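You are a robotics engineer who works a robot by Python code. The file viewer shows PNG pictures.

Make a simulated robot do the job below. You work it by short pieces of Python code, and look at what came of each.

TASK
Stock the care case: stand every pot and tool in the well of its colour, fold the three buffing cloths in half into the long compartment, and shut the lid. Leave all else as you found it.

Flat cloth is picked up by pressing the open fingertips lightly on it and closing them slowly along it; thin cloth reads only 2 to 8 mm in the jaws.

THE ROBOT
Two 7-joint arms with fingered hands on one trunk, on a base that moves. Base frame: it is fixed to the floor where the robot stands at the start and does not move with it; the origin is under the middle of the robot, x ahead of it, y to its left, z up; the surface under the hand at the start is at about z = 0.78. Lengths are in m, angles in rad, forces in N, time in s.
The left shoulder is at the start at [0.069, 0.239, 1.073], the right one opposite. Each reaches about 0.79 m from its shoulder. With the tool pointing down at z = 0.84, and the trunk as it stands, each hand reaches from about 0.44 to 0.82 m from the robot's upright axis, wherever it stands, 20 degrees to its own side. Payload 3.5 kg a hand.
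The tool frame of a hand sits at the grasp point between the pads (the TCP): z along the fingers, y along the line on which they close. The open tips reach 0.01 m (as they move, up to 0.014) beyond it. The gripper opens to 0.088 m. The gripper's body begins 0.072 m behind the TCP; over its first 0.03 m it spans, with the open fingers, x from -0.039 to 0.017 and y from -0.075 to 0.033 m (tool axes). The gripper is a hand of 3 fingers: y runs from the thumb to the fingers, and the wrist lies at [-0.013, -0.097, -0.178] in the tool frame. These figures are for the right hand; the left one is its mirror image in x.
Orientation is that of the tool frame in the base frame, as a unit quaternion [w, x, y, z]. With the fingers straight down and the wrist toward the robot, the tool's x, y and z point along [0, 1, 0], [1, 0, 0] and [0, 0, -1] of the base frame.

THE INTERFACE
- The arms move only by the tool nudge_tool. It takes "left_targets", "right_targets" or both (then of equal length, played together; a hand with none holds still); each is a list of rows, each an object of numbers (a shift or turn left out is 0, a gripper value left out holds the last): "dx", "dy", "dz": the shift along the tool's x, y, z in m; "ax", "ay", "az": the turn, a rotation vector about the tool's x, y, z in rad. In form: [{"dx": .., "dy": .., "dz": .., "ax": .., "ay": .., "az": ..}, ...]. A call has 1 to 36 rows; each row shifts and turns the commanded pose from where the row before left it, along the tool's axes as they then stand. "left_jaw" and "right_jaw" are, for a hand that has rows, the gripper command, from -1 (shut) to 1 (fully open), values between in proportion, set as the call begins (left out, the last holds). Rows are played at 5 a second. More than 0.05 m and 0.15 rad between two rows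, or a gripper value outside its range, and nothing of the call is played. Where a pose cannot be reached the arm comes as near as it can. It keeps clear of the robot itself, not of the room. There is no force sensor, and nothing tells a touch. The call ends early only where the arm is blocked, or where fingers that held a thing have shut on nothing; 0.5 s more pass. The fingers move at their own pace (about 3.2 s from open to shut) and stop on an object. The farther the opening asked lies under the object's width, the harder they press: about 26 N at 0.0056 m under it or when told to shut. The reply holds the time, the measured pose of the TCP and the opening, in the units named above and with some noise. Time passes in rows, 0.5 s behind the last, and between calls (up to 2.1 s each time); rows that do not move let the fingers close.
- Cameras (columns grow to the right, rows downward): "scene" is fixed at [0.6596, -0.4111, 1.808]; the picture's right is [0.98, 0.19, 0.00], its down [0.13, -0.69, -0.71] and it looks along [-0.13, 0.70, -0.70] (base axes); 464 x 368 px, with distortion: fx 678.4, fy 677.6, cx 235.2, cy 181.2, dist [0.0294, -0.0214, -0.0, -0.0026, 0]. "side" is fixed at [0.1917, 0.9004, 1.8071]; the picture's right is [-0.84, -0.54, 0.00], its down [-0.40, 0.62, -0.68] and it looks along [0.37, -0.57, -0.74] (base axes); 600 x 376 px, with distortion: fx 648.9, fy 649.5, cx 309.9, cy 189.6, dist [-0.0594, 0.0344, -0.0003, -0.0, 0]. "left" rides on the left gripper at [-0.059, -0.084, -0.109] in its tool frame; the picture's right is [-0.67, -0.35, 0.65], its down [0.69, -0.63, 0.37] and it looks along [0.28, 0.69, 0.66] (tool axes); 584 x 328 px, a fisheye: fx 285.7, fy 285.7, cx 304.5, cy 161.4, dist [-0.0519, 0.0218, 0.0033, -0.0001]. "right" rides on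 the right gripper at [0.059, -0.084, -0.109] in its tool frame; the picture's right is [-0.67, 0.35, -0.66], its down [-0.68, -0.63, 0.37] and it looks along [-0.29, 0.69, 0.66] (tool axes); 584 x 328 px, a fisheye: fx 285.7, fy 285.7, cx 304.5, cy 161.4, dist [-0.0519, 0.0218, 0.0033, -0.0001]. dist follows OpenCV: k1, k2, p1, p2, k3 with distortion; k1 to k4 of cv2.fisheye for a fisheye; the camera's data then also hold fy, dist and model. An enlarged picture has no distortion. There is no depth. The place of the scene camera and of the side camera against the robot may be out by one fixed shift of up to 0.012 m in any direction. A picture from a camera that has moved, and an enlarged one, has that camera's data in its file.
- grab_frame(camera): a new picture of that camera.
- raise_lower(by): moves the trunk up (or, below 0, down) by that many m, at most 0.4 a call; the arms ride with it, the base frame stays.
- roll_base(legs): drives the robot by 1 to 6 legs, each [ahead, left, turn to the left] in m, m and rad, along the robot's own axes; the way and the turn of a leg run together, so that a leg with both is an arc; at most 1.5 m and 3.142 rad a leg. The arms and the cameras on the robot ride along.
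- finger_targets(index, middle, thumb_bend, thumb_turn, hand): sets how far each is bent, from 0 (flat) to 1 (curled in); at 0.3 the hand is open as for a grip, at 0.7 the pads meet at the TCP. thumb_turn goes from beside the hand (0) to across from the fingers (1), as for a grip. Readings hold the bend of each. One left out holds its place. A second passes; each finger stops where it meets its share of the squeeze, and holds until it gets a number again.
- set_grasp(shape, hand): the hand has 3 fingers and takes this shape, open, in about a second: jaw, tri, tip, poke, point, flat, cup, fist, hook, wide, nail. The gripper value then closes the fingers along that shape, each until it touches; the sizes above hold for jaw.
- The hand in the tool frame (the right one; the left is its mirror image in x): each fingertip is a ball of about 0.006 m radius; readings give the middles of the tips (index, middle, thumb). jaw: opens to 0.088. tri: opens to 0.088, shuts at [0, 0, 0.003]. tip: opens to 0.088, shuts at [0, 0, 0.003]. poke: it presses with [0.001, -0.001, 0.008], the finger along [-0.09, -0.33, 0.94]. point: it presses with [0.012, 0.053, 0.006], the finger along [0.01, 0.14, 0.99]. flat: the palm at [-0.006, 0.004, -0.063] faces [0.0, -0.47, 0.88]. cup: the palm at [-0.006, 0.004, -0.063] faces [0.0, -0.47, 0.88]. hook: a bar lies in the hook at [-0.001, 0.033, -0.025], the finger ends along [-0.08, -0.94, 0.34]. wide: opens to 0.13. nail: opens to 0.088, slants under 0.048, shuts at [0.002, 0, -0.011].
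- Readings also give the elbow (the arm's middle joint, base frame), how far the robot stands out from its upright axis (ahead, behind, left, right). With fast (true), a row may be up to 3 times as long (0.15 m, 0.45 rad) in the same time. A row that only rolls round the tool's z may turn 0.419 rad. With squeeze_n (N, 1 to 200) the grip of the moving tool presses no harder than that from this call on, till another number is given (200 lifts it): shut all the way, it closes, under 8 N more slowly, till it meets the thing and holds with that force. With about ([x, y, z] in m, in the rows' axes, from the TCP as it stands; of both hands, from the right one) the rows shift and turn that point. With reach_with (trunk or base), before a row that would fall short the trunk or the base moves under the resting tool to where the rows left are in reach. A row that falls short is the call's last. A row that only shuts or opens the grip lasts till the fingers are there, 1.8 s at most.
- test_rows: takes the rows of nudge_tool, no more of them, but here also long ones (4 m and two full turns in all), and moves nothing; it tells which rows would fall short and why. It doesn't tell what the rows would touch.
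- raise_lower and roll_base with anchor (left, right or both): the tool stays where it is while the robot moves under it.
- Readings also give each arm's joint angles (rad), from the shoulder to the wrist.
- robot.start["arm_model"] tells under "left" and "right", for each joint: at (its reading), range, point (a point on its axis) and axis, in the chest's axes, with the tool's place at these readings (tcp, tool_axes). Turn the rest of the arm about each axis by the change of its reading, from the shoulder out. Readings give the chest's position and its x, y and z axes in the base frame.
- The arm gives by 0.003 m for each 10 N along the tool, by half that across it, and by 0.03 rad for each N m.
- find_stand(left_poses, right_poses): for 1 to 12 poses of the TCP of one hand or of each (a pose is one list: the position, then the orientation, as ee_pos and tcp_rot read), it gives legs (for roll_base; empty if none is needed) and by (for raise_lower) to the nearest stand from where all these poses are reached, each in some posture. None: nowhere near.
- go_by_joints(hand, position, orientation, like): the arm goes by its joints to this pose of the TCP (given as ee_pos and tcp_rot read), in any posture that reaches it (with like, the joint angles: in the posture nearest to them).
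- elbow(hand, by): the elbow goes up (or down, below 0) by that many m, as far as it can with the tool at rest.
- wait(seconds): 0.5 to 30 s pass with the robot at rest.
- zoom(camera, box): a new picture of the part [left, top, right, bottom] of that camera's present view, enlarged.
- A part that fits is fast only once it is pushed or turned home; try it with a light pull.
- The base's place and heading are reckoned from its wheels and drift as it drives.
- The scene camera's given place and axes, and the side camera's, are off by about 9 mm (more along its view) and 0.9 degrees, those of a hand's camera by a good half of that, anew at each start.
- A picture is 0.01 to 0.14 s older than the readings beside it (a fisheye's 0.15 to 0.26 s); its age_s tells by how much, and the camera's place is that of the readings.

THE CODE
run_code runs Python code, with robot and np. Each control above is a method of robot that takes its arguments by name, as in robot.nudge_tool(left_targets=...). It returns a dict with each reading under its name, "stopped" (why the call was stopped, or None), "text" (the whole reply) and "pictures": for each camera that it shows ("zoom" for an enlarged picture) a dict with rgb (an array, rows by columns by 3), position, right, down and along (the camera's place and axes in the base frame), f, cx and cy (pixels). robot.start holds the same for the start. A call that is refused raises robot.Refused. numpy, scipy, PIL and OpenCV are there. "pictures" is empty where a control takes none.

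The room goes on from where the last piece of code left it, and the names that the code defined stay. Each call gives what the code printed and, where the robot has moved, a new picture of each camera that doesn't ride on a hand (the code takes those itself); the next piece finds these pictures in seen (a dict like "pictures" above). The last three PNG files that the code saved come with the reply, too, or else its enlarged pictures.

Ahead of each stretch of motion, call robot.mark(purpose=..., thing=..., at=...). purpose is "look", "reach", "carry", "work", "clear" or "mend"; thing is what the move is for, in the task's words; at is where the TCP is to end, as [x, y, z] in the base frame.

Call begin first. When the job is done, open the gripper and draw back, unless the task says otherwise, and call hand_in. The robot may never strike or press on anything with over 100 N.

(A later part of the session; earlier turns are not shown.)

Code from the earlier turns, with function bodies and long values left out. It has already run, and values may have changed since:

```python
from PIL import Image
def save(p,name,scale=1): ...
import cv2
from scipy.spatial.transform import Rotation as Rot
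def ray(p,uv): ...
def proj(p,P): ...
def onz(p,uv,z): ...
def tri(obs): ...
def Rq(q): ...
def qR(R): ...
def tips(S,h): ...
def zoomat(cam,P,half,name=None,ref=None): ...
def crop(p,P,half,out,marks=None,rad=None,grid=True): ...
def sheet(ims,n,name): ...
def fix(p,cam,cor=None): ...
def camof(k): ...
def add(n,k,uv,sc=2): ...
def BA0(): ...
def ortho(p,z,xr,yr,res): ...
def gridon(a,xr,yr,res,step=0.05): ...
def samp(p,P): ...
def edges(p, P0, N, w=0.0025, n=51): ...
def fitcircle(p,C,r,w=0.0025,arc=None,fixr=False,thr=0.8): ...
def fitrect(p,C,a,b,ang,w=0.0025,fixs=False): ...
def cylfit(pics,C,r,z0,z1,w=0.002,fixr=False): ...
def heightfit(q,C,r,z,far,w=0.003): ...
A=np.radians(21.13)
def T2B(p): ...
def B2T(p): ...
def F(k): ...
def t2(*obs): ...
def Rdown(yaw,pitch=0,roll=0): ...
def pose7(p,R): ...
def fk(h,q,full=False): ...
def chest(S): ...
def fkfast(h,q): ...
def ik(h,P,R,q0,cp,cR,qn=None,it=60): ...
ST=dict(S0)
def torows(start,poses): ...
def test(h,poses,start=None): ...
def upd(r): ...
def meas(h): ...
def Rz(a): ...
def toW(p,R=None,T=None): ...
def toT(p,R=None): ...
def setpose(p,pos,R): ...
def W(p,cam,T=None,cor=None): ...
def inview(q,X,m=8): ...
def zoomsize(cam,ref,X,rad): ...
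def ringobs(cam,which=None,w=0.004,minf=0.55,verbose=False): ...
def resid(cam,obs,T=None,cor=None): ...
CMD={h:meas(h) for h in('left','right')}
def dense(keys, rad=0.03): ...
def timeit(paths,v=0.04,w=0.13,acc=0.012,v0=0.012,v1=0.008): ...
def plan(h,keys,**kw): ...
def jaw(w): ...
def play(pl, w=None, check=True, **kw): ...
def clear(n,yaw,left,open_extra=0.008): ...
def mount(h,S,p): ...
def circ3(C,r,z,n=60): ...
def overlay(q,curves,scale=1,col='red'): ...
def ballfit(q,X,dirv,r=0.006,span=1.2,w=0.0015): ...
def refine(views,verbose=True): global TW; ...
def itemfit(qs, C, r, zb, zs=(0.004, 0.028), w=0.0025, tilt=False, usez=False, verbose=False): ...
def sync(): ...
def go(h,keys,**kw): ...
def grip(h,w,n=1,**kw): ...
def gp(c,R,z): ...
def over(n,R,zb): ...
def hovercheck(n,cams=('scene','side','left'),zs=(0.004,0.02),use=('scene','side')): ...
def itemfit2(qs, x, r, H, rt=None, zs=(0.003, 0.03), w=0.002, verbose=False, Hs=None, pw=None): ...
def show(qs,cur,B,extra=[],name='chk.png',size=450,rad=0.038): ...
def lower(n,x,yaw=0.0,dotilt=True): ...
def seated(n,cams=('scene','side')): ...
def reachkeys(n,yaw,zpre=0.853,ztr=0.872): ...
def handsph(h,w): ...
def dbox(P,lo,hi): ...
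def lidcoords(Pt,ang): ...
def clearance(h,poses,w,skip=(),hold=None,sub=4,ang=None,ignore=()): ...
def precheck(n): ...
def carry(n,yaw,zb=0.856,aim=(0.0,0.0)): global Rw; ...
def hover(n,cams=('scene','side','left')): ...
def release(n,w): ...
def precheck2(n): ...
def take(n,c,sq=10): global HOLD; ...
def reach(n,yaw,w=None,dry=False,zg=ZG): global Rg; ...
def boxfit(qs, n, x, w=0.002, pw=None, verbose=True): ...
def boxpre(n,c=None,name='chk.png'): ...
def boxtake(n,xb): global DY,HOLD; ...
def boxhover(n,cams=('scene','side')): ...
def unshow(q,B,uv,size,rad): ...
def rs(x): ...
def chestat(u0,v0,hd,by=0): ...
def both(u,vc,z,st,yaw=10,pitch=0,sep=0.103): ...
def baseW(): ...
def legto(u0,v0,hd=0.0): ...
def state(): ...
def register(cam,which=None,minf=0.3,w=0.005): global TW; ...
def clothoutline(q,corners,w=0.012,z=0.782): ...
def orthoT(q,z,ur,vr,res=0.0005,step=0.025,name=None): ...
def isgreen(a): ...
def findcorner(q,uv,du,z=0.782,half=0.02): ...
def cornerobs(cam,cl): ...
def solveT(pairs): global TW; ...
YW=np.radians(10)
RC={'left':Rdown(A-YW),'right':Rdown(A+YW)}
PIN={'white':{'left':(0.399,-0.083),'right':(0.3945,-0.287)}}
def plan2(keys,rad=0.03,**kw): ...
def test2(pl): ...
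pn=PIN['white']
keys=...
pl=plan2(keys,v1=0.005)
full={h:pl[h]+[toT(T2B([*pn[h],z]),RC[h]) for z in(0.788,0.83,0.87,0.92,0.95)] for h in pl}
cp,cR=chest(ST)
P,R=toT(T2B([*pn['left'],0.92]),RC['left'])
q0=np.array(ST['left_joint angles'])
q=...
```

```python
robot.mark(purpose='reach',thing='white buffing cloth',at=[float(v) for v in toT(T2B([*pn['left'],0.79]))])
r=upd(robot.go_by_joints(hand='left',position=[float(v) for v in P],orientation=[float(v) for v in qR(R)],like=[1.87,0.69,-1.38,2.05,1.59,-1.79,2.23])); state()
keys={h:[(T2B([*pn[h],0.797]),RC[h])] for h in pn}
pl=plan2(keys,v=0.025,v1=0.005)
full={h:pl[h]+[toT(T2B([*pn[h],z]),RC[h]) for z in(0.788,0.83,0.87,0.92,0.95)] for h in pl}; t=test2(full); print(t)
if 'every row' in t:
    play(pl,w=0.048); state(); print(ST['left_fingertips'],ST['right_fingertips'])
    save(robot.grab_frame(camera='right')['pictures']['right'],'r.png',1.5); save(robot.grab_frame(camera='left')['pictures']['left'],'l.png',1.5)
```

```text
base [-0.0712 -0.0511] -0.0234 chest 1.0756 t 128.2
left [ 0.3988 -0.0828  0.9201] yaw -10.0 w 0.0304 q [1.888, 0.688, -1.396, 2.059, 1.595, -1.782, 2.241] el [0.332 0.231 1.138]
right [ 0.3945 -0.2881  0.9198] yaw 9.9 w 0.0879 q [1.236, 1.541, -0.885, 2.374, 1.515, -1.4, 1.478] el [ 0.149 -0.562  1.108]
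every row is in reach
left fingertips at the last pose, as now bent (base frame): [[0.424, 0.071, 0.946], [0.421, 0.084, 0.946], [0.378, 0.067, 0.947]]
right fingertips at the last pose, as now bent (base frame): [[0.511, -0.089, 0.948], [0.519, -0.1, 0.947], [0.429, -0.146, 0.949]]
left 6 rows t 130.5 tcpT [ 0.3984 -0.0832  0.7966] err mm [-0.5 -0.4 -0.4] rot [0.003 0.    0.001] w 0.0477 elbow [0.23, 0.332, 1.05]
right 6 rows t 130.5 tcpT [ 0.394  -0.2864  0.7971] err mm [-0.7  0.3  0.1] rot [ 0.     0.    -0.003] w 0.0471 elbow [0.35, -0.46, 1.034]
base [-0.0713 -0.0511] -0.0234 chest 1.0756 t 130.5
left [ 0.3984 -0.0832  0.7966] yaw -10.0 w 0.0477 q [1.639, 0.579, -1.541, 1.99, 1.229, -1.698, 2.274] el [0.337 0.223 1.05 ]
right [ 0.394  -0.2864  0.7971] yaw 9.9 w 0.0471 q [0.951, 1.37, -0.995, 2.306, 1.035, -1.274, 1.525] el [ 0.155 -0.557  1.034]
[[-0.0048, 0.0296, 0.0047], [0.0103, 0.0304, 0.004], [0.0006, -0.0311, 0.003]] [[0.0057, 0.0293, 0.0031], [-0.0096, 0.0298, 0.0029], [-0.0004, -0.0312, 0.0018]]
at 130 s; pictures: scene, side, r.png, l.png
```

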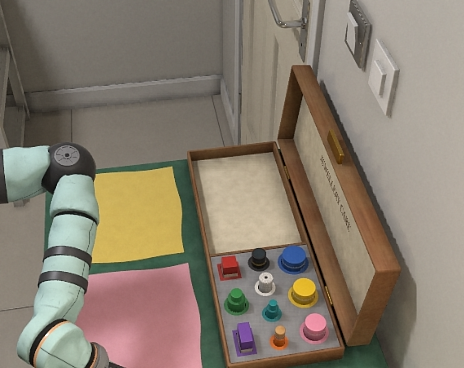

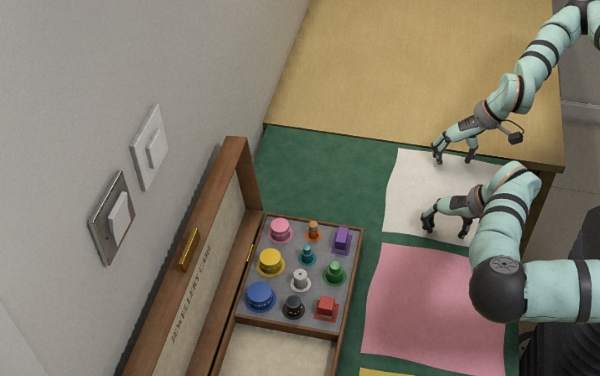

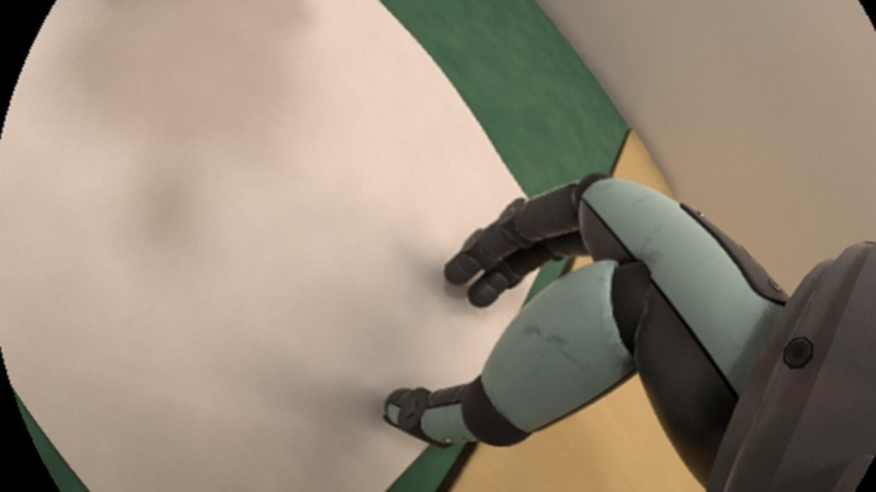

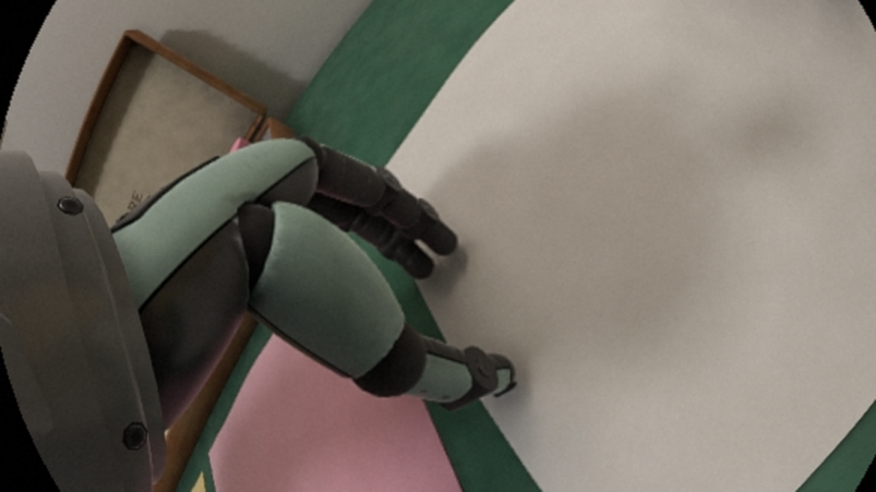

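```python
RP={'left':Rdown(A-YW,0.02),'right':Rdown(A+YW,0.02)}
def tipsW(h):
    P,R=toW(*meas(h)); return B2T(P+np.array(ST[h+'_fingertips'])@R.T)
def press(pn,depth=0.002,ztop=0.7822):
    sync(); pl={}
    for h in pn:
        ft=np.array(ST[h+'_fingertips']); off=(ft@RP[h].T)[:,2]; o=(off[:2].mean()+off[2])/2
        z=ztop+0.006-depth-o; P,R=toW(*meas(h)); z0=P[2]
        pl[h]=[toT(T2B([*pn[h],z0+(z-z0)*t]),RP[h]) for t in(0.5,0.85,1.0)]
    play(pl)
    for h in pn: print(h,ST[h+'_fingertips'],'bottoms',tipsW(h)[:,2]-0.006)
def handviews(name='chk.png',half=60):
    ims=[]
    for h in('left','right'):
        ref=W(robot.grab_frame(camera=h)['pictures'][h],h); ims.append(Image.fromarray(zoomat(h,toW(meas(h)[0]),half,ref=ref)['rgb']))
    sheet(ims,2,name)
robot.mark(purpose='work',thing='white buffing cloth',at=[float(v) for v in toT(T2B([*pn['left'],0.79]))])
press(pn); handviews(half=75)
ref=W(robot.grab_frame(camera='side')['pictures']['side'],'side'); save(zoomat('side',T2B([0.396,-0.183,0.782]),100,ref=ref),'s.png',2)
```

```text
left 3 rows t 131.3 tcpT [ 0.3992 -0.0831  0.7915] err mm [ 0.2 -0.   1.6] rot [-0.008  0.002 -0.001] w 0.0479 elbow [0.228, 0.333, 1.045]
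right 3 rows t 131.3 tcpT [ 0.395  -0.2866  0.7905] err mm [0.3 0.5 1.9] rot [0.002 0.003 0.006] w 0.0473 elbow [0.348, -0.462, 1.029]
left [[-0.0048, 0.0296, 0.0047], [0.0103, 0.0304, 0.004], [0.0006, -0.0311, 0.003]] bottoms [0.7813 0.7819 0.782 ]
right [[0.0057, 0.0293, 0.0031], [-0.0096, 0.0298, 0.0029], [-0.0004, -0.0312, 0.0018]] bottoms [0.782  0.7821 0.7821]
at 131 s; pictures: scene, side, chk.png, s.png
```

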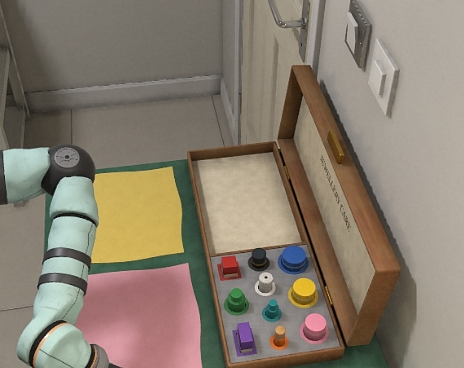

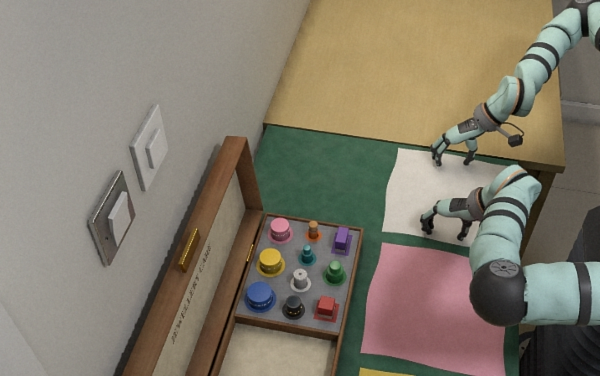

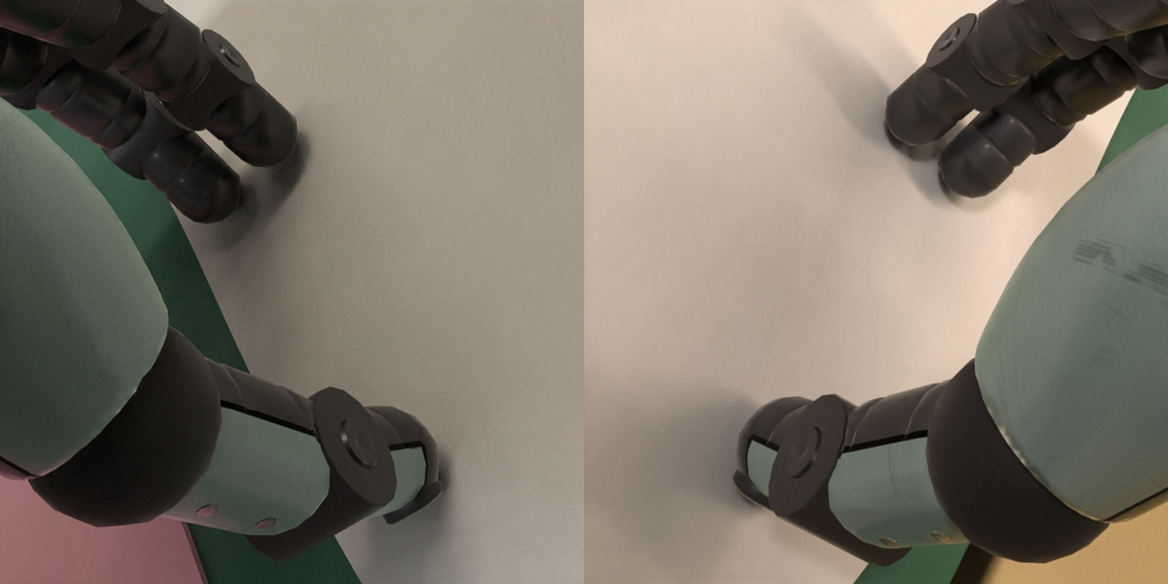

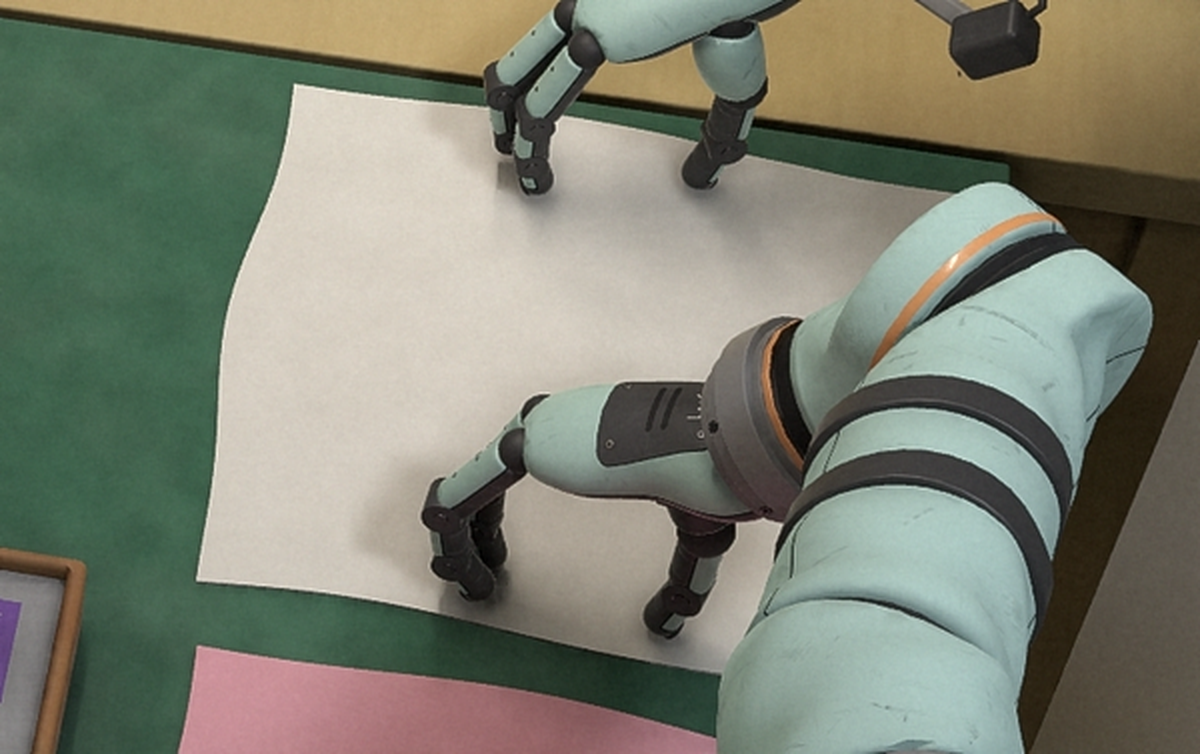

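```python
grip(['left','right'],0.0,n=2,squeeze_n=20)
for h in pn: print(h,ST[h+'_fingertips'],'bottoms',tipsW(h)[:,2]-0.006)
handviews(half=75)
ref=W(robot.grab_frame(camera='side')['pictures']['side'],'side'); q=W(zoomat('side',T2B([0.396,-0.183,0.782]),100,ref=ref),'side'); save(q,'s.png',2)
orthoT(q,0.782,(0.24,0.55),(-0.34,-0.03),step=0.05,name='o.png')
```

```text
STOPPED stopped in row 2 (left hand): the held thing left the tool; the commanded pose is now the measured one
left 2 rows t 134.0 tcpT [ 0.3993 -0.0829  0.7903] err mm [ 0.1  0.2 -1.2] rot [ 0.002 -0.001  0.   ] w 0.0011 elbow [0.228, 0.333, 1.044]
right 2 rows t 134.0 tcpT [ 0.395  -0.2866  0.7891] err mm [ 0.   0.  -1.4] rot [0. 0. 0.] w 0.0029 elbow [0.348, -0.462, 1.028]
time_s: 134.0
left_ee_pos: [0.4013, 0.0713, 0.7905]
left_tcp_rot: [0.008, 0.631, 0.775, 0.005]
left_width: 0.0011
left_shape: jaw
left_bend: [0.73, 0.71, 0.66, 1.0]
left_fingertips: [[-0.0048, -0.0061, 0.0011], [0.009, 0.0057, 0.0018], [0.0043, -0.0066, -0.0003]]
left_joint angles: [1.62, 0.578, -1.548, 1.99, 1.185, -1.691, 2.283]
left_elbow: [0.228, 0.333, 1.044]
right_ee_pos: [0.4727, -0.1195, 0.7893]
right_tcp_rot: [0.003, 0.484, 0.875, 0.009]
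right_width: 0.0029
right_shape: jaw
right_bend: [0.74, 0.72, 0.64, 1.0]
right_fingertips: [[0.004, -0.0082, -0.001], [-0.0093, 0.0023, -0.0005], [-0.0041, -0.0064, -0.001]]
right_joint angles: [0.92, 1.363, -0.995, 2.297, 0.976, -1.239, 1.518]
right_elbow: [0.348, -0.462, 1.028]
left joints allow a turn about the tool's z of: [1.047, -0.524]
right joints allow a turn about the tool's z of: [0.873, -5.061]
trunk travel left (down, up): [-0.158, 0.297]
robot x, y, heading: [-0.0477, -0.0734, 0.356]
stands out: [0.51, 0.26, 0.34, 0.57]
chest position: [-0.0051, -0.0566, 1.0756]
chest axes: [[0.9106, 0.3408, -0.2338], [-0.3502, 0.9367, 0.001], [0.2193, 0.0809, 0.9723]]
stopped in row 2 (left hand): the held thing left the tool; the commanded pose is now the measured one
Traceback (most recent call last):
  File "code77", line 2, in <module>
    grip(['left','right'],0.0,n=2,squeeze_n=20)
    ~~~~^^^^^^^^^^^^^^^^^^^^^^^^^^^^^^^^^^^^^^^
  File "code25", line 8, in grip
    sync(); return play({k:[CMD[k]]*n for k in ([h] if isinstance(h,str) else h)},w,check=False,**kw)
                   ~~~~^^^^^^^^^^^^^^^^^^^^^^^^^^^^^^^^^^^^^^^^^^^^^^^^^^^^^^^^^^^^^^^^^^^^^^^^^^^^^^
  File "code21", line 43, in play
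    if r.get('stopped'): print(r['text']); raise RuntimeError('stopped')
                                           ^^^^^^^^^^^^^^^^^^^^^^^^^^^^^
RuntimeError: stopped
at 134 s; pictures: scene, side
```

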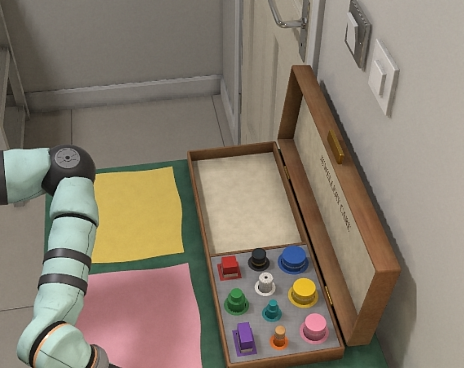

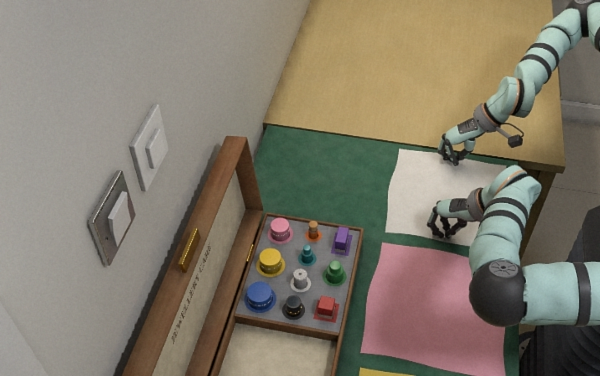

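```python
for h in pn: print(h,ST[h+'_fingertips'],'bottoms',tipsW(h)[:,2]-0.006)
handviews(half=75)
ref=W(robot.grab_frame(camera='side')['pictures']['side'],'side'); q=W(zoomat('side',T2B([0.396,-0.183,0.782]),100,ref=ref),'side'); save(q,'s.png',2)
orthoT(q,0.782,(0.24,0.55),(-0.34,-0.03),step=0.05,name='o.png')
```

```text
left [[-0.0048, -0.0061, 0.0011], [0.009, 0.0057, 0.0018], [0.0043, -0.0066, -0.0003]] bottoms [0.7831 0.7826 0.7845]
right [[0.004, -0.0082, -0.001], [-0.0093, 0.0023, -0.0005], [-0.0041, -0.0064, -0.001]] bottoms [0.784  0.7836 0.784 ]
at 134 s; pictures: chk.png, s.png, o.png
```

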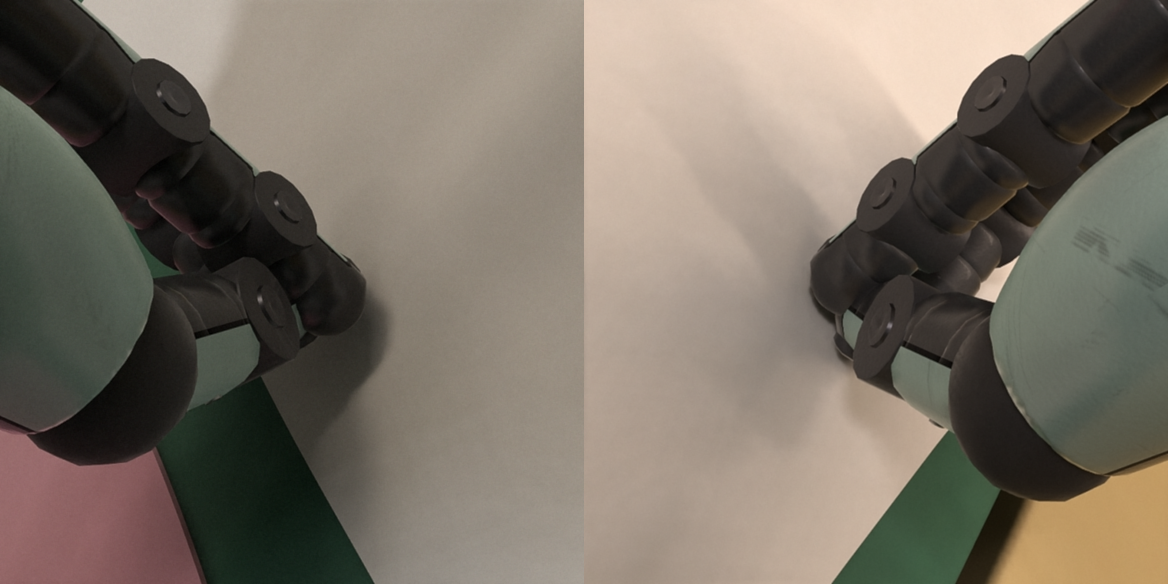

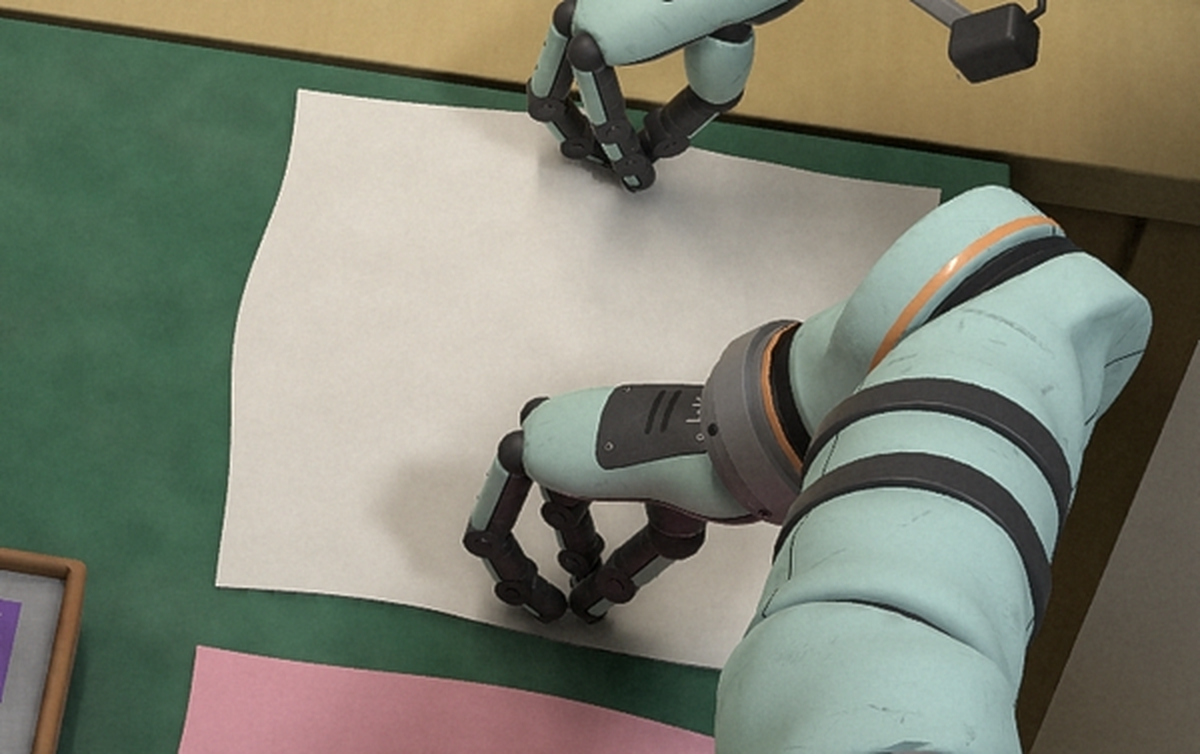

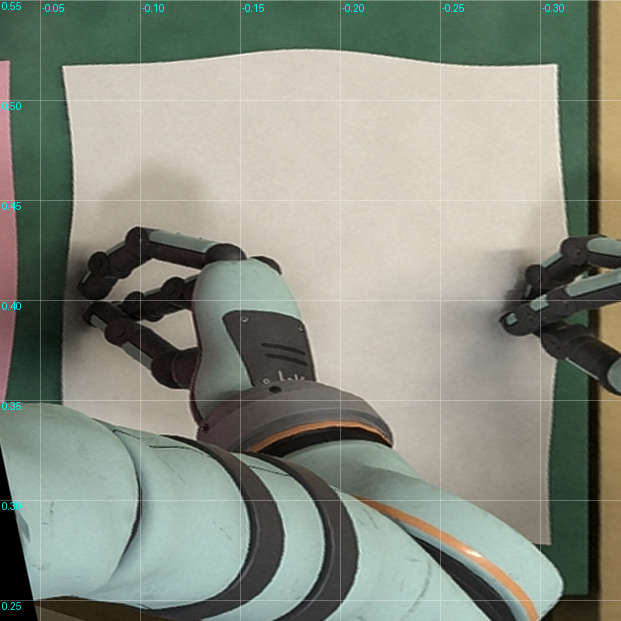

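```python
def stretch(a,lo=1,hi=99):
    g=a.astype(float).mean(2); m=g>np.percentile(g,35); l,h=np.percentile(g[m],[lo,hi]); return Image.fromarray(np.clip((cv2.GaussianBlur(g,(0,0),1)-l)/(h-l)*255,0,255).astype(np.uint8)).convert('RGB')
ims=[]
for h in('left','right'):
    a=robot.grab_frame(camera=h)['pictures'][h]['rgb']; ims.append(Image.fromarray(a).resize((876,492),Image.BICUBIC))
sheet(ims,1,'chk.png')
stretch(q['rgb']).resize((1200,754),Image.BICUBIC).save('s.png')
ref=W(robot.grab_frame(camera='left')['pictures']['left'],'left'); save(zoomat('left',T2B([0.40,-0.29,0.785]),40,ref=ref),'o.png',1.3)
```

```text
Traceback (most recent call last):
  File "code79", line 9, in <module>
    ref=W(robot.grab_frame(camera='left')['pictures']['left'],'left'); save(zoomat('left',T2B([0.40,-0.29,0.785]),40,ref=ref),'o.png',1.3)
                                                                            ~~~~~~^^^^^^^^^^^^^^^^^^^^^^^^^^^^^^^^^^^^^^^^^^^
  File "code6", line 12, in zoomat
    p=zoom(cam,b)
  File "code2", line 4, in zoom
    r=robot.zoom(camera=cam,box=box)
Refused: -4 is not a number from 0 to 328
at 134 s; pictures: chk.png, s.png
```

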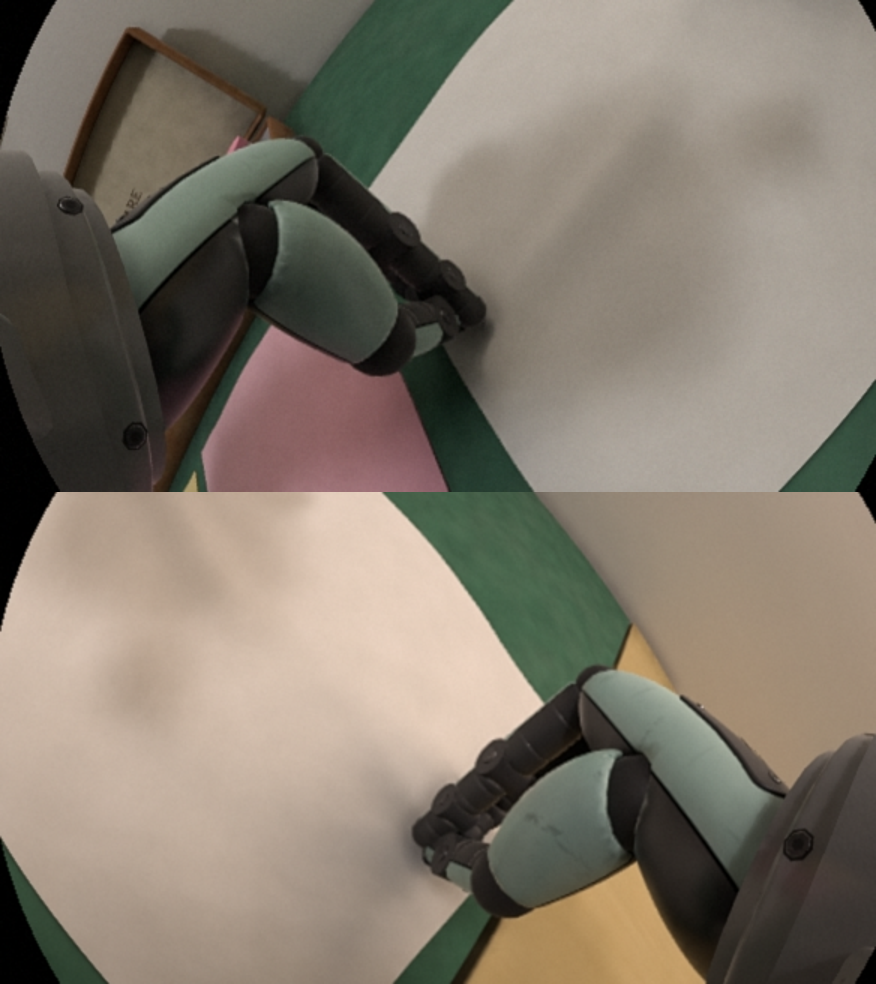

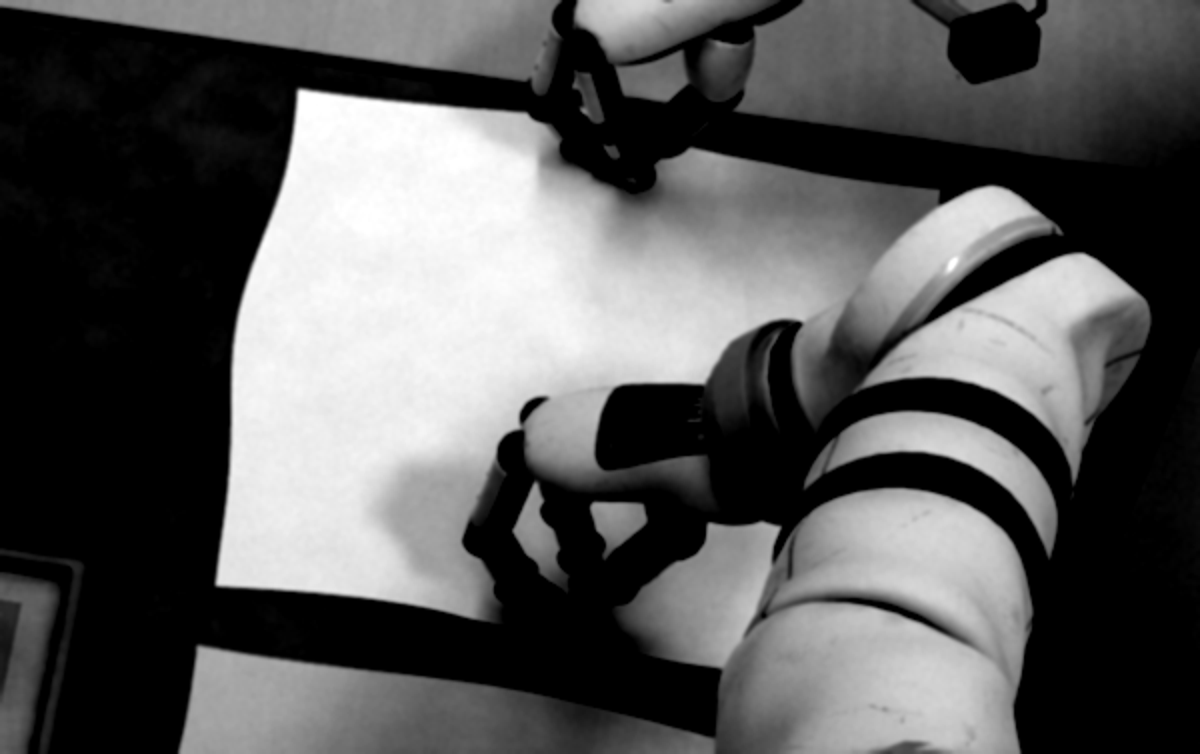

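```python
robot.mark(purpose='mend',thing='white buffing cloth',at=[float(v) for v in toT(T2B([*pn['left'],0.79]))])
sync(); pn={'left':(0.397,-0.085),'right':(0.398,-0.286)}
play({h:[toT(T2B([*pn[h],0.796]),RP[h])]*12 for h in pn},w=0.076)
print(ST['left_fingertips'],ST['right_fingertips'])
press(pn,depth=0.0018)
def sideview(c=(0.396,-0.183),name='s.png',half=100,cam='side'):
    ref=W(robot.grab_frame(camera=cam)['pictures'][cam],cam); q=W(zoomat(cam,T2B([*c,0.79]),half,ref=ref),cam); save(q,name,2); return q
def handfull(name='chk.png'):
    sheet([Image.fromarray(robot.grab_frame(camera=h)['pictures'][h]['rgb']).resize((800,449),Image.BICUBIC) for h in('left','right')],2,name)
def tipinfo():
    for h in('left','right'): print(h,ST[h+'_width'],ST[h+'_fingertips'],'bottoms',tipsW(h)[:,2]-0.006)
grip(['left','right'],0.045); tipinfo(); handfull(); q=sideview()
```

```text
left 12 rows t 136.7 tcpT [ 0.3972 -0.0851  0.7963] err mm [ 0.2 -0.   0.3] rot [ 0.002  0.005 -0.001] w 0.076 elbow [0.231, 0.33, 1.048]
right 12 rows t 136.7 tcpT [ 0.3981 -0.2857  0.7961] err mm [0.  0.3 0.1] rot [0.002 0.003 0.006] w 0.0772 elbow [0.35, -0.461, 1.031]
[[-0.0048, 0.0433, 0.004], [0.0094, 0.0441, 0.0029], [-0.0007, -0.0445, 0.0039]] [[0.0051, 0.0438, 0.0038], [-0.0092, 0.0445, 0.0023], [0.0006, -0.0448, 0.0025]]
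left 3 rows t 137.6 tcpT [ 0.3967 -0.0846  0.7909] err mm [-0.4  0.3  0.8] rot [-0.006 -0.002 -0.001] w 0.076 elbow [0.229, 0.331, 1.043]
right 3 rows t 137.6 tcpT [ 0.3979 -0.286   0.7907] err mm [-0.1 -0.1  1.5] rot [-0.004 -0.    -0.007] w 0.0768 elbow [0.35, -0.459, 1.026]
left [[-0.0048, 0.0433, 0.004], [0.0094, 0.0441, 0.0029], [-0.0007, -0.0445, 0.0039]] bottoms [0.7818 0.7829 0.7801]
right [[0.0051, 0.0438, 0.0038], [-0.0092, 0.0445, 0.0023], [-0.0013, -0.0445, 0.0021]] bottoms [0.7817 0.7833 0.7818]
STOPPED stopped in row 1 (left hand): the held thing left the tool; the commanded pose is now the measured one
left 1 rows t 139.6 tcpT [ 0.3978 -0.0846  0.7916] err mm [1.  0.4 0.7] rot [ 0.002 -0.001  0.   ] w 0.0469 elbow [0.229, 0.331, 1.044]
right 1 rows t 139.6 tcpT [ 0.3988 -0.2868  0.7907] err mm [ 1.1 -0.4  0. ] rot [ 0.002 -0.001  0.   ] w 0.0479 elbow [0.35, -0.46, 1.027]
time_s: 139.6
left_ee_pos: [0.4005, 0.0692, 0.7918]
left_tcp_rot: [0.009, 0.631, 0.775, 0.007]
left_width: 0.0469
left_shape: jaw
left_bend: [0.5, 0.49, 0.48, 1.0]
left_fingertips: [[-0.0051, 0.0276, 0.0028], [0.009, 0.0285, 0.0031], [0.0005, -0.0305, 0.0028]]
left_joint angles: [1.621, 0.571, -1.548, 1.993, 1.189, -1.705, 2.295]
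left_elbow: [0.229, 0.331, 1.044]
right_ee_pos: [0.4763, -0.1183, 0.7909]
right_tcp_rot: [0.006, 0.49, 0.872, 0.008]
right_width: 0.0479
right_shape: jaw
right_bend: [0.49, 0.49, 0.48, 1.0]
right_fingertips: [[0.0049, 0.0292, 0.0045], [-0.0097, 0.0289, 0.0032], [-0.0004, -0.0317, 0.0013]]
right_joint angles: [0.929, 1.353, -0.993, 2.29, 0.986, -1.265, 1.532]
right_elbow: [0.35, -0.46, 1.027]
left joints allow a turn about the tool's z of: [1.047, -0.524]
right joints allow a turn about the tool's z of: [0.873, -5.061]
trunk travel left (down, up): [-0.158, 0.297]
robot x, y, heading: [-0.0476, -0.0733, 0.356]
stands out: [0.53, 0.26, 0.34, 0.57]
chest position: [-0.0049, -0.0564, 1.0755]
chest axes: [[0.9106, 0.3407, -0.234], [-0.3502, 0.9367, 0.001], [0.2195, 0.0811, 0.9722]]
stopped in row 1 (left hand): the held thing left the tool; the commanded pose is now the measured one
Traceback (most recent call last):
  File "code80", line 13, in <module>
    grip(['left','right'],0.045); tipinfo(); handfull(); q=sideview()
    ~~~~^^^^^^^^^^^^^^^^^^^^^^^^
  File "code25", line 8, in grip
    sync(); return play({k:[CMD[k]]*n for k in ([h] if isinstance(h,str) else h)},w,check=False,**kw)
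                   ~~~~^^^^^^^^^^^^^^^^^^^^^^^^^^^^^^^^^^^^^^^^^^^^^^^^^^^^^^^^^^^^^^^^^^^^^^^^^^^^^^
  File "code21", line 43, in play
    if r.get('stopped'): print(r['text']); raise RuntimeError('stopped')
                                           ^^^^^^^^^^^^^^^^^^^^^^^^^^^^^
RuntimeError: stopped
at 140 s; pictures: scene, side
```

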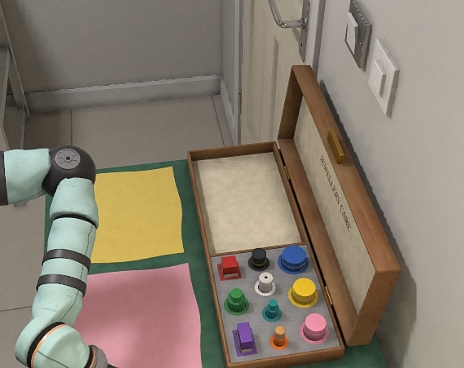

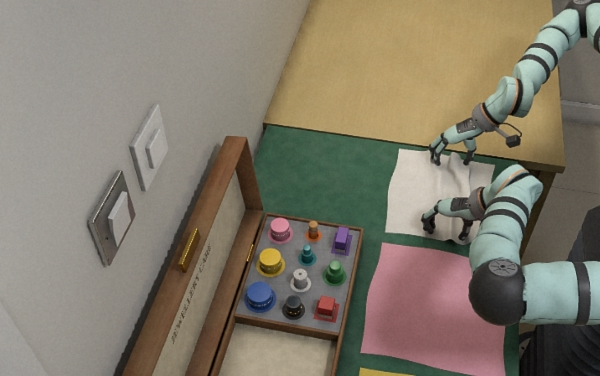

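```python
tipinfo(); handfull(); q=sideview(); orthoT(q,0.782,(0.24,0.55),(-0.34,-0.03),step=0.05,name='o.png')
```

```text
left 0.0469 [[-0.0051, 0.0276, 0.0028], [0.009, 0.0285, 0.0031], [0.0005, -0.0305, 0.0028]] bottoms [0.7835 0.7831 0.7821]
right 0.0479 [[0.0049, 0.0292, 0.0045], [-0.0097, 0.0289, 0.0032], [-0.0004, -0.0317, 0.0013]] bottoms [0.7808 0.7821 0.7828]
at 140 s; pictures: chk.png, s.png, o.png
```

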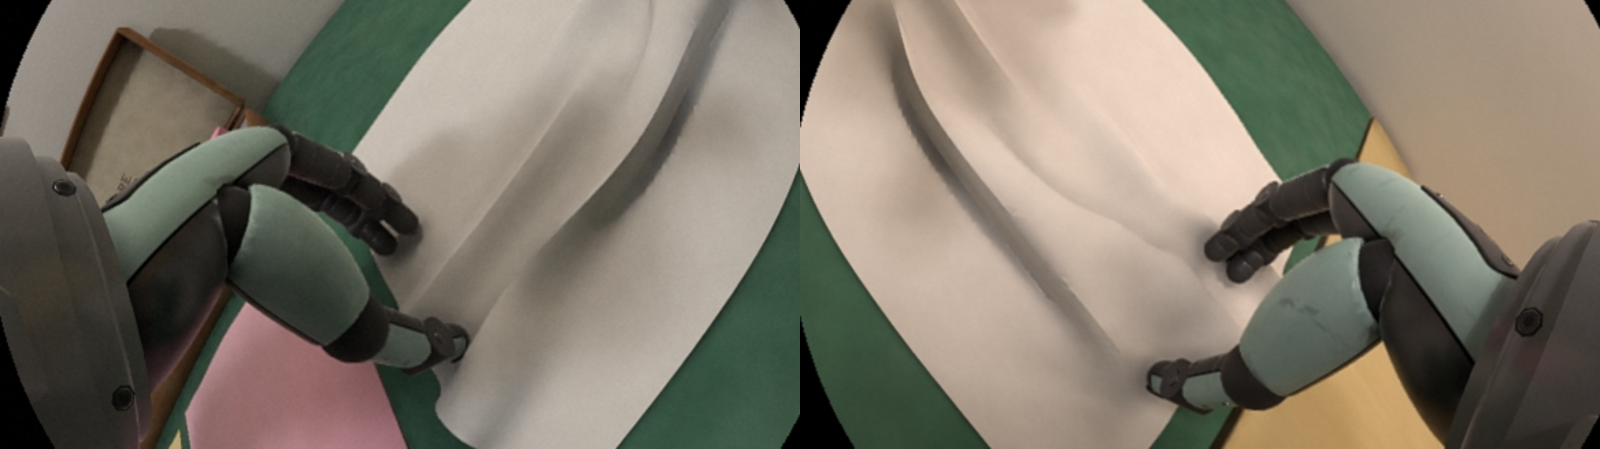

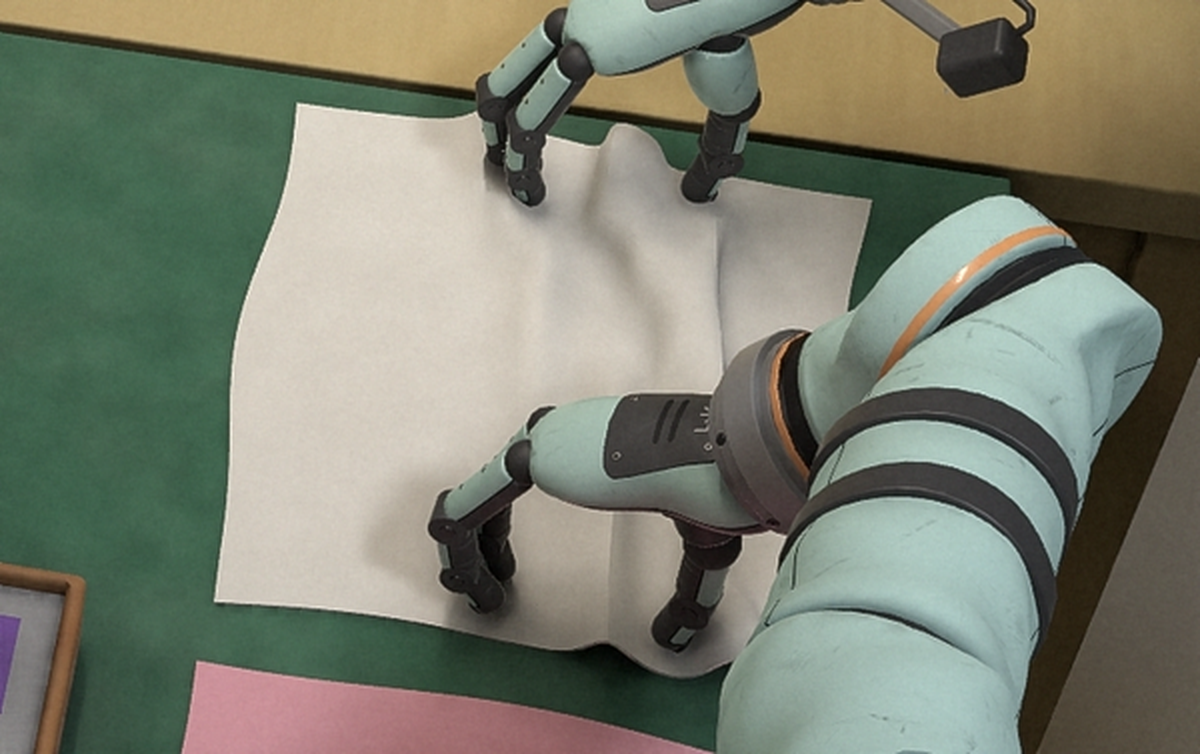

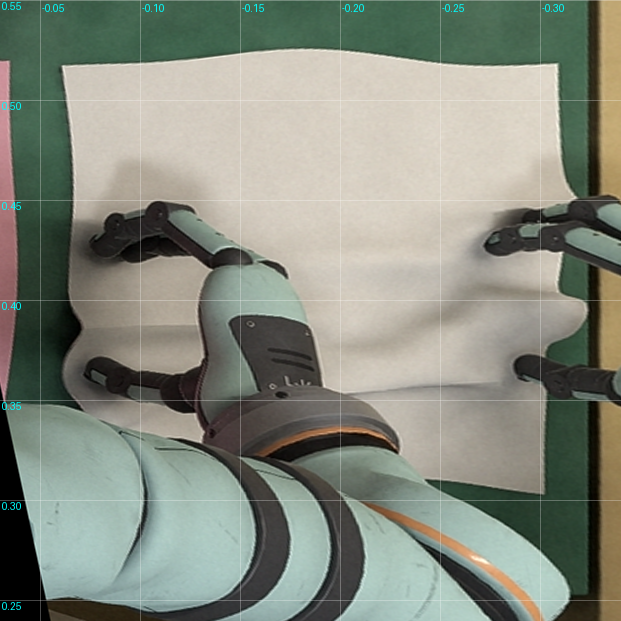

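```python
def handortho(ur=(0.24,0.55),vr=(-0.34,-0.03),z=0.782,name='o.png'):
    sheet([orthoT(W(robot.grab_frame(camera=h)['pictures'][h],h),z,ur,vr,step=0.05) for h in('left','right')],2,name)
handortho(); handviews(half=70)
```

```text
at 140 s; pictures: o.png, chk.png
```

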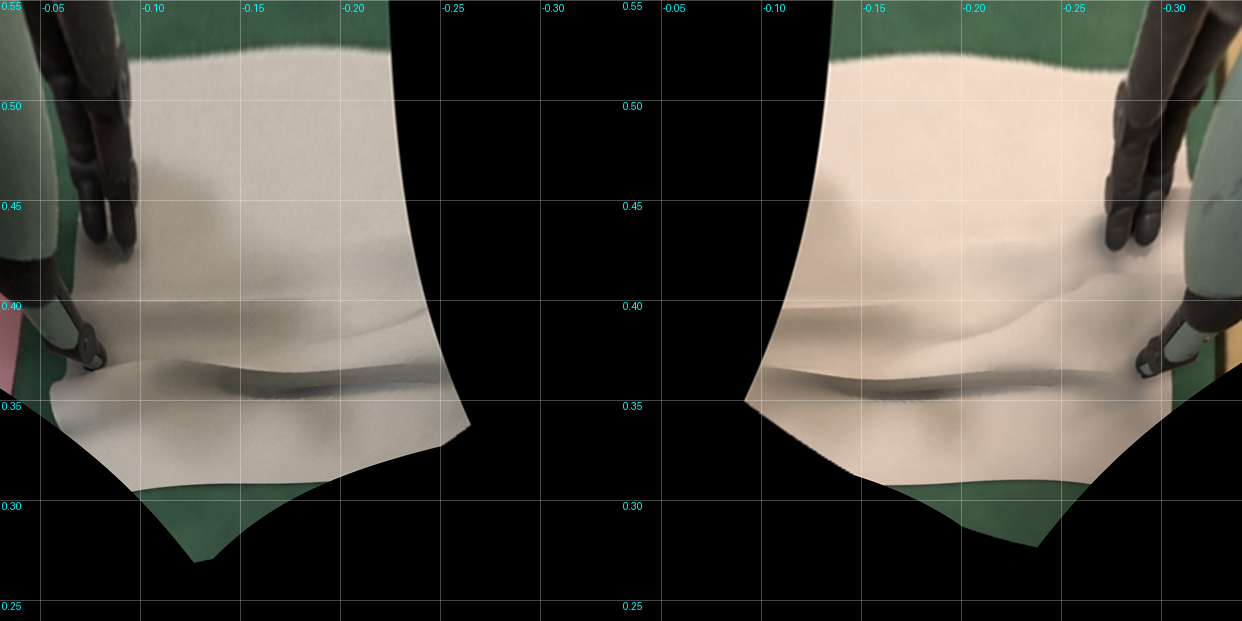

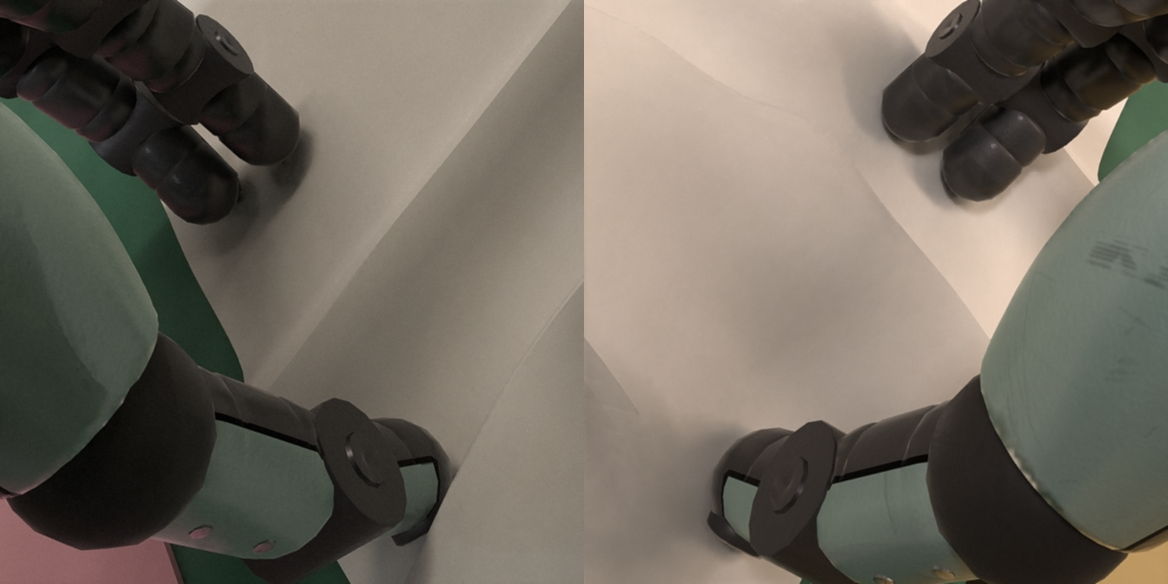

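```python
def play(pl,w=None,check=True,okstop=False,**kw):
    args={h+'_targets':torows(CMD[h],ps) for h,ps in pl.items()}
    if check:
        t=robot.test_rows(**args)['text']
        if 'every row is in reach' not in t: raise RuntimeError(t)
    if w is not None:
        for h in pl:
            if not isinstance(w,dict) or h in w: args[h+'_jaw']=jaw(w[h] if isinstance(w,dict) else w)
    r=upd(robot.nudge_tool(**args,**kw))
    for h,ps in pl.items():
        CMD[h]=ps[-1]; p,R=meas(h)
        print(h,len(ps),'rows t',ST['time_s'],'tcpT',B2T(toW(p)),'err mm',((p-CMD[h][0])*1e3).round(1),'rot',Rot.from_matrix(R@CMD[h][1].T).as_rotvec().round(3),'w',ST[h+'_width'],'elbow',B2T(toW(ST[h+'_elbow'])).round(2))
    if r.get('stopped') and not okstop: raise RuntimeError('stopped')
    return r
def shift(d,pitch=None,n=1,**kw):
    # d: {hand: table-frame shift}; pitch: {hand: extra forward pitch}
    sync(); pl={}
    for h in d:
        P,R=toW(*meas(h)); a=(pitch or {}).get(h,0); R2=R@Rot.from_rotvec([-a,0,0]).as_matrix()
        pl[h]=[toT(P+T2B(d[h])*t/n,R@Rot.from_rotvec([-a*t/n,0,0]).as_matrix()) for t in range(1,n+1)]
    return play(pl,**kw)
print(np.allclose(Rdown(0.3,0.1),Rdown(0.3)@Rot.from_rotvec([-0.1,0,0]).as_matrix()))
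shift({'left':[0,0,-0.0015],'right':[0,0,-0.0012]},{'left':-0.03,'right':-0.005}); tipinfo()
grip(['left','right'],0.022,squeeze_n=6,okstop=True); tipinfo()
handviews(half=70); q=sideview(); handortho()
```

```text
True
left 1 rows t 140.5 tcpT [ 0.3974 -0.0848  0.7913] err mm [-0.3 -0.4  1.2] rot [ 0.003 -0.004  0.   ] w 0.0479 elbow [0.34 0.22 1.04]
right 1 rows t 140.5 tcpT [ 0.3978 -0.2864  0.791 ] err mm [-1.1 -0.   1.5] rot [ 0.001 -0.003  0.   ] w 0.0499 elbow [ 0.16 -0.56  1.03]
left 0.0479 [[-0.0049, 0.0289, 0.0029], [0.009, 0.0285, 0.0031], [-0.0004, -0.0314, 0.0017]] bottoms [0.7823 0.7821 0.7837]
right 0.0499 [[0.0049, 0.0292, 0.0045], [-0.0097, 0.0289, 0.0032], [-0.0011, -0.0322, 0.003]] bottoms [0.781  0.7824 0.7814]
left 1 rows t 146.0 tcpT [ 0.3968 -0.0845  0.7913] err mm [-0.7  0.1  0. ] rot [-0.002  0.001 -0.   ] w 0.0445 elbow [0.34 0.22 1.04]
right 1 rows t 146.0 tcpT [ 0.3981 -0.2864  0.791 ] err mm [0.3 0.1 0. ] rot [-0.001  0.003  0.   ] w 0.0442 elbow [ 0.16 -0.56  1.03]
left 0.0445 [[-0.0045, 0.0285, 0.0024], [0.0086, 0.0278, 0.0031], [0.0002, -0.0287, 0.0029]] bottoms [0.7828 0.7821 0.7826]
right 0.0442 [[0.0049, 0.0292, 0.0045], [-0.0094, 0.0278, 0.0034], [0.0003, -0.0281, 0.0023]] bottoms [0.781  0.7821 0.7823]
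at 146 s; pictures: scene, side, chk.png, s.png, o.png
```

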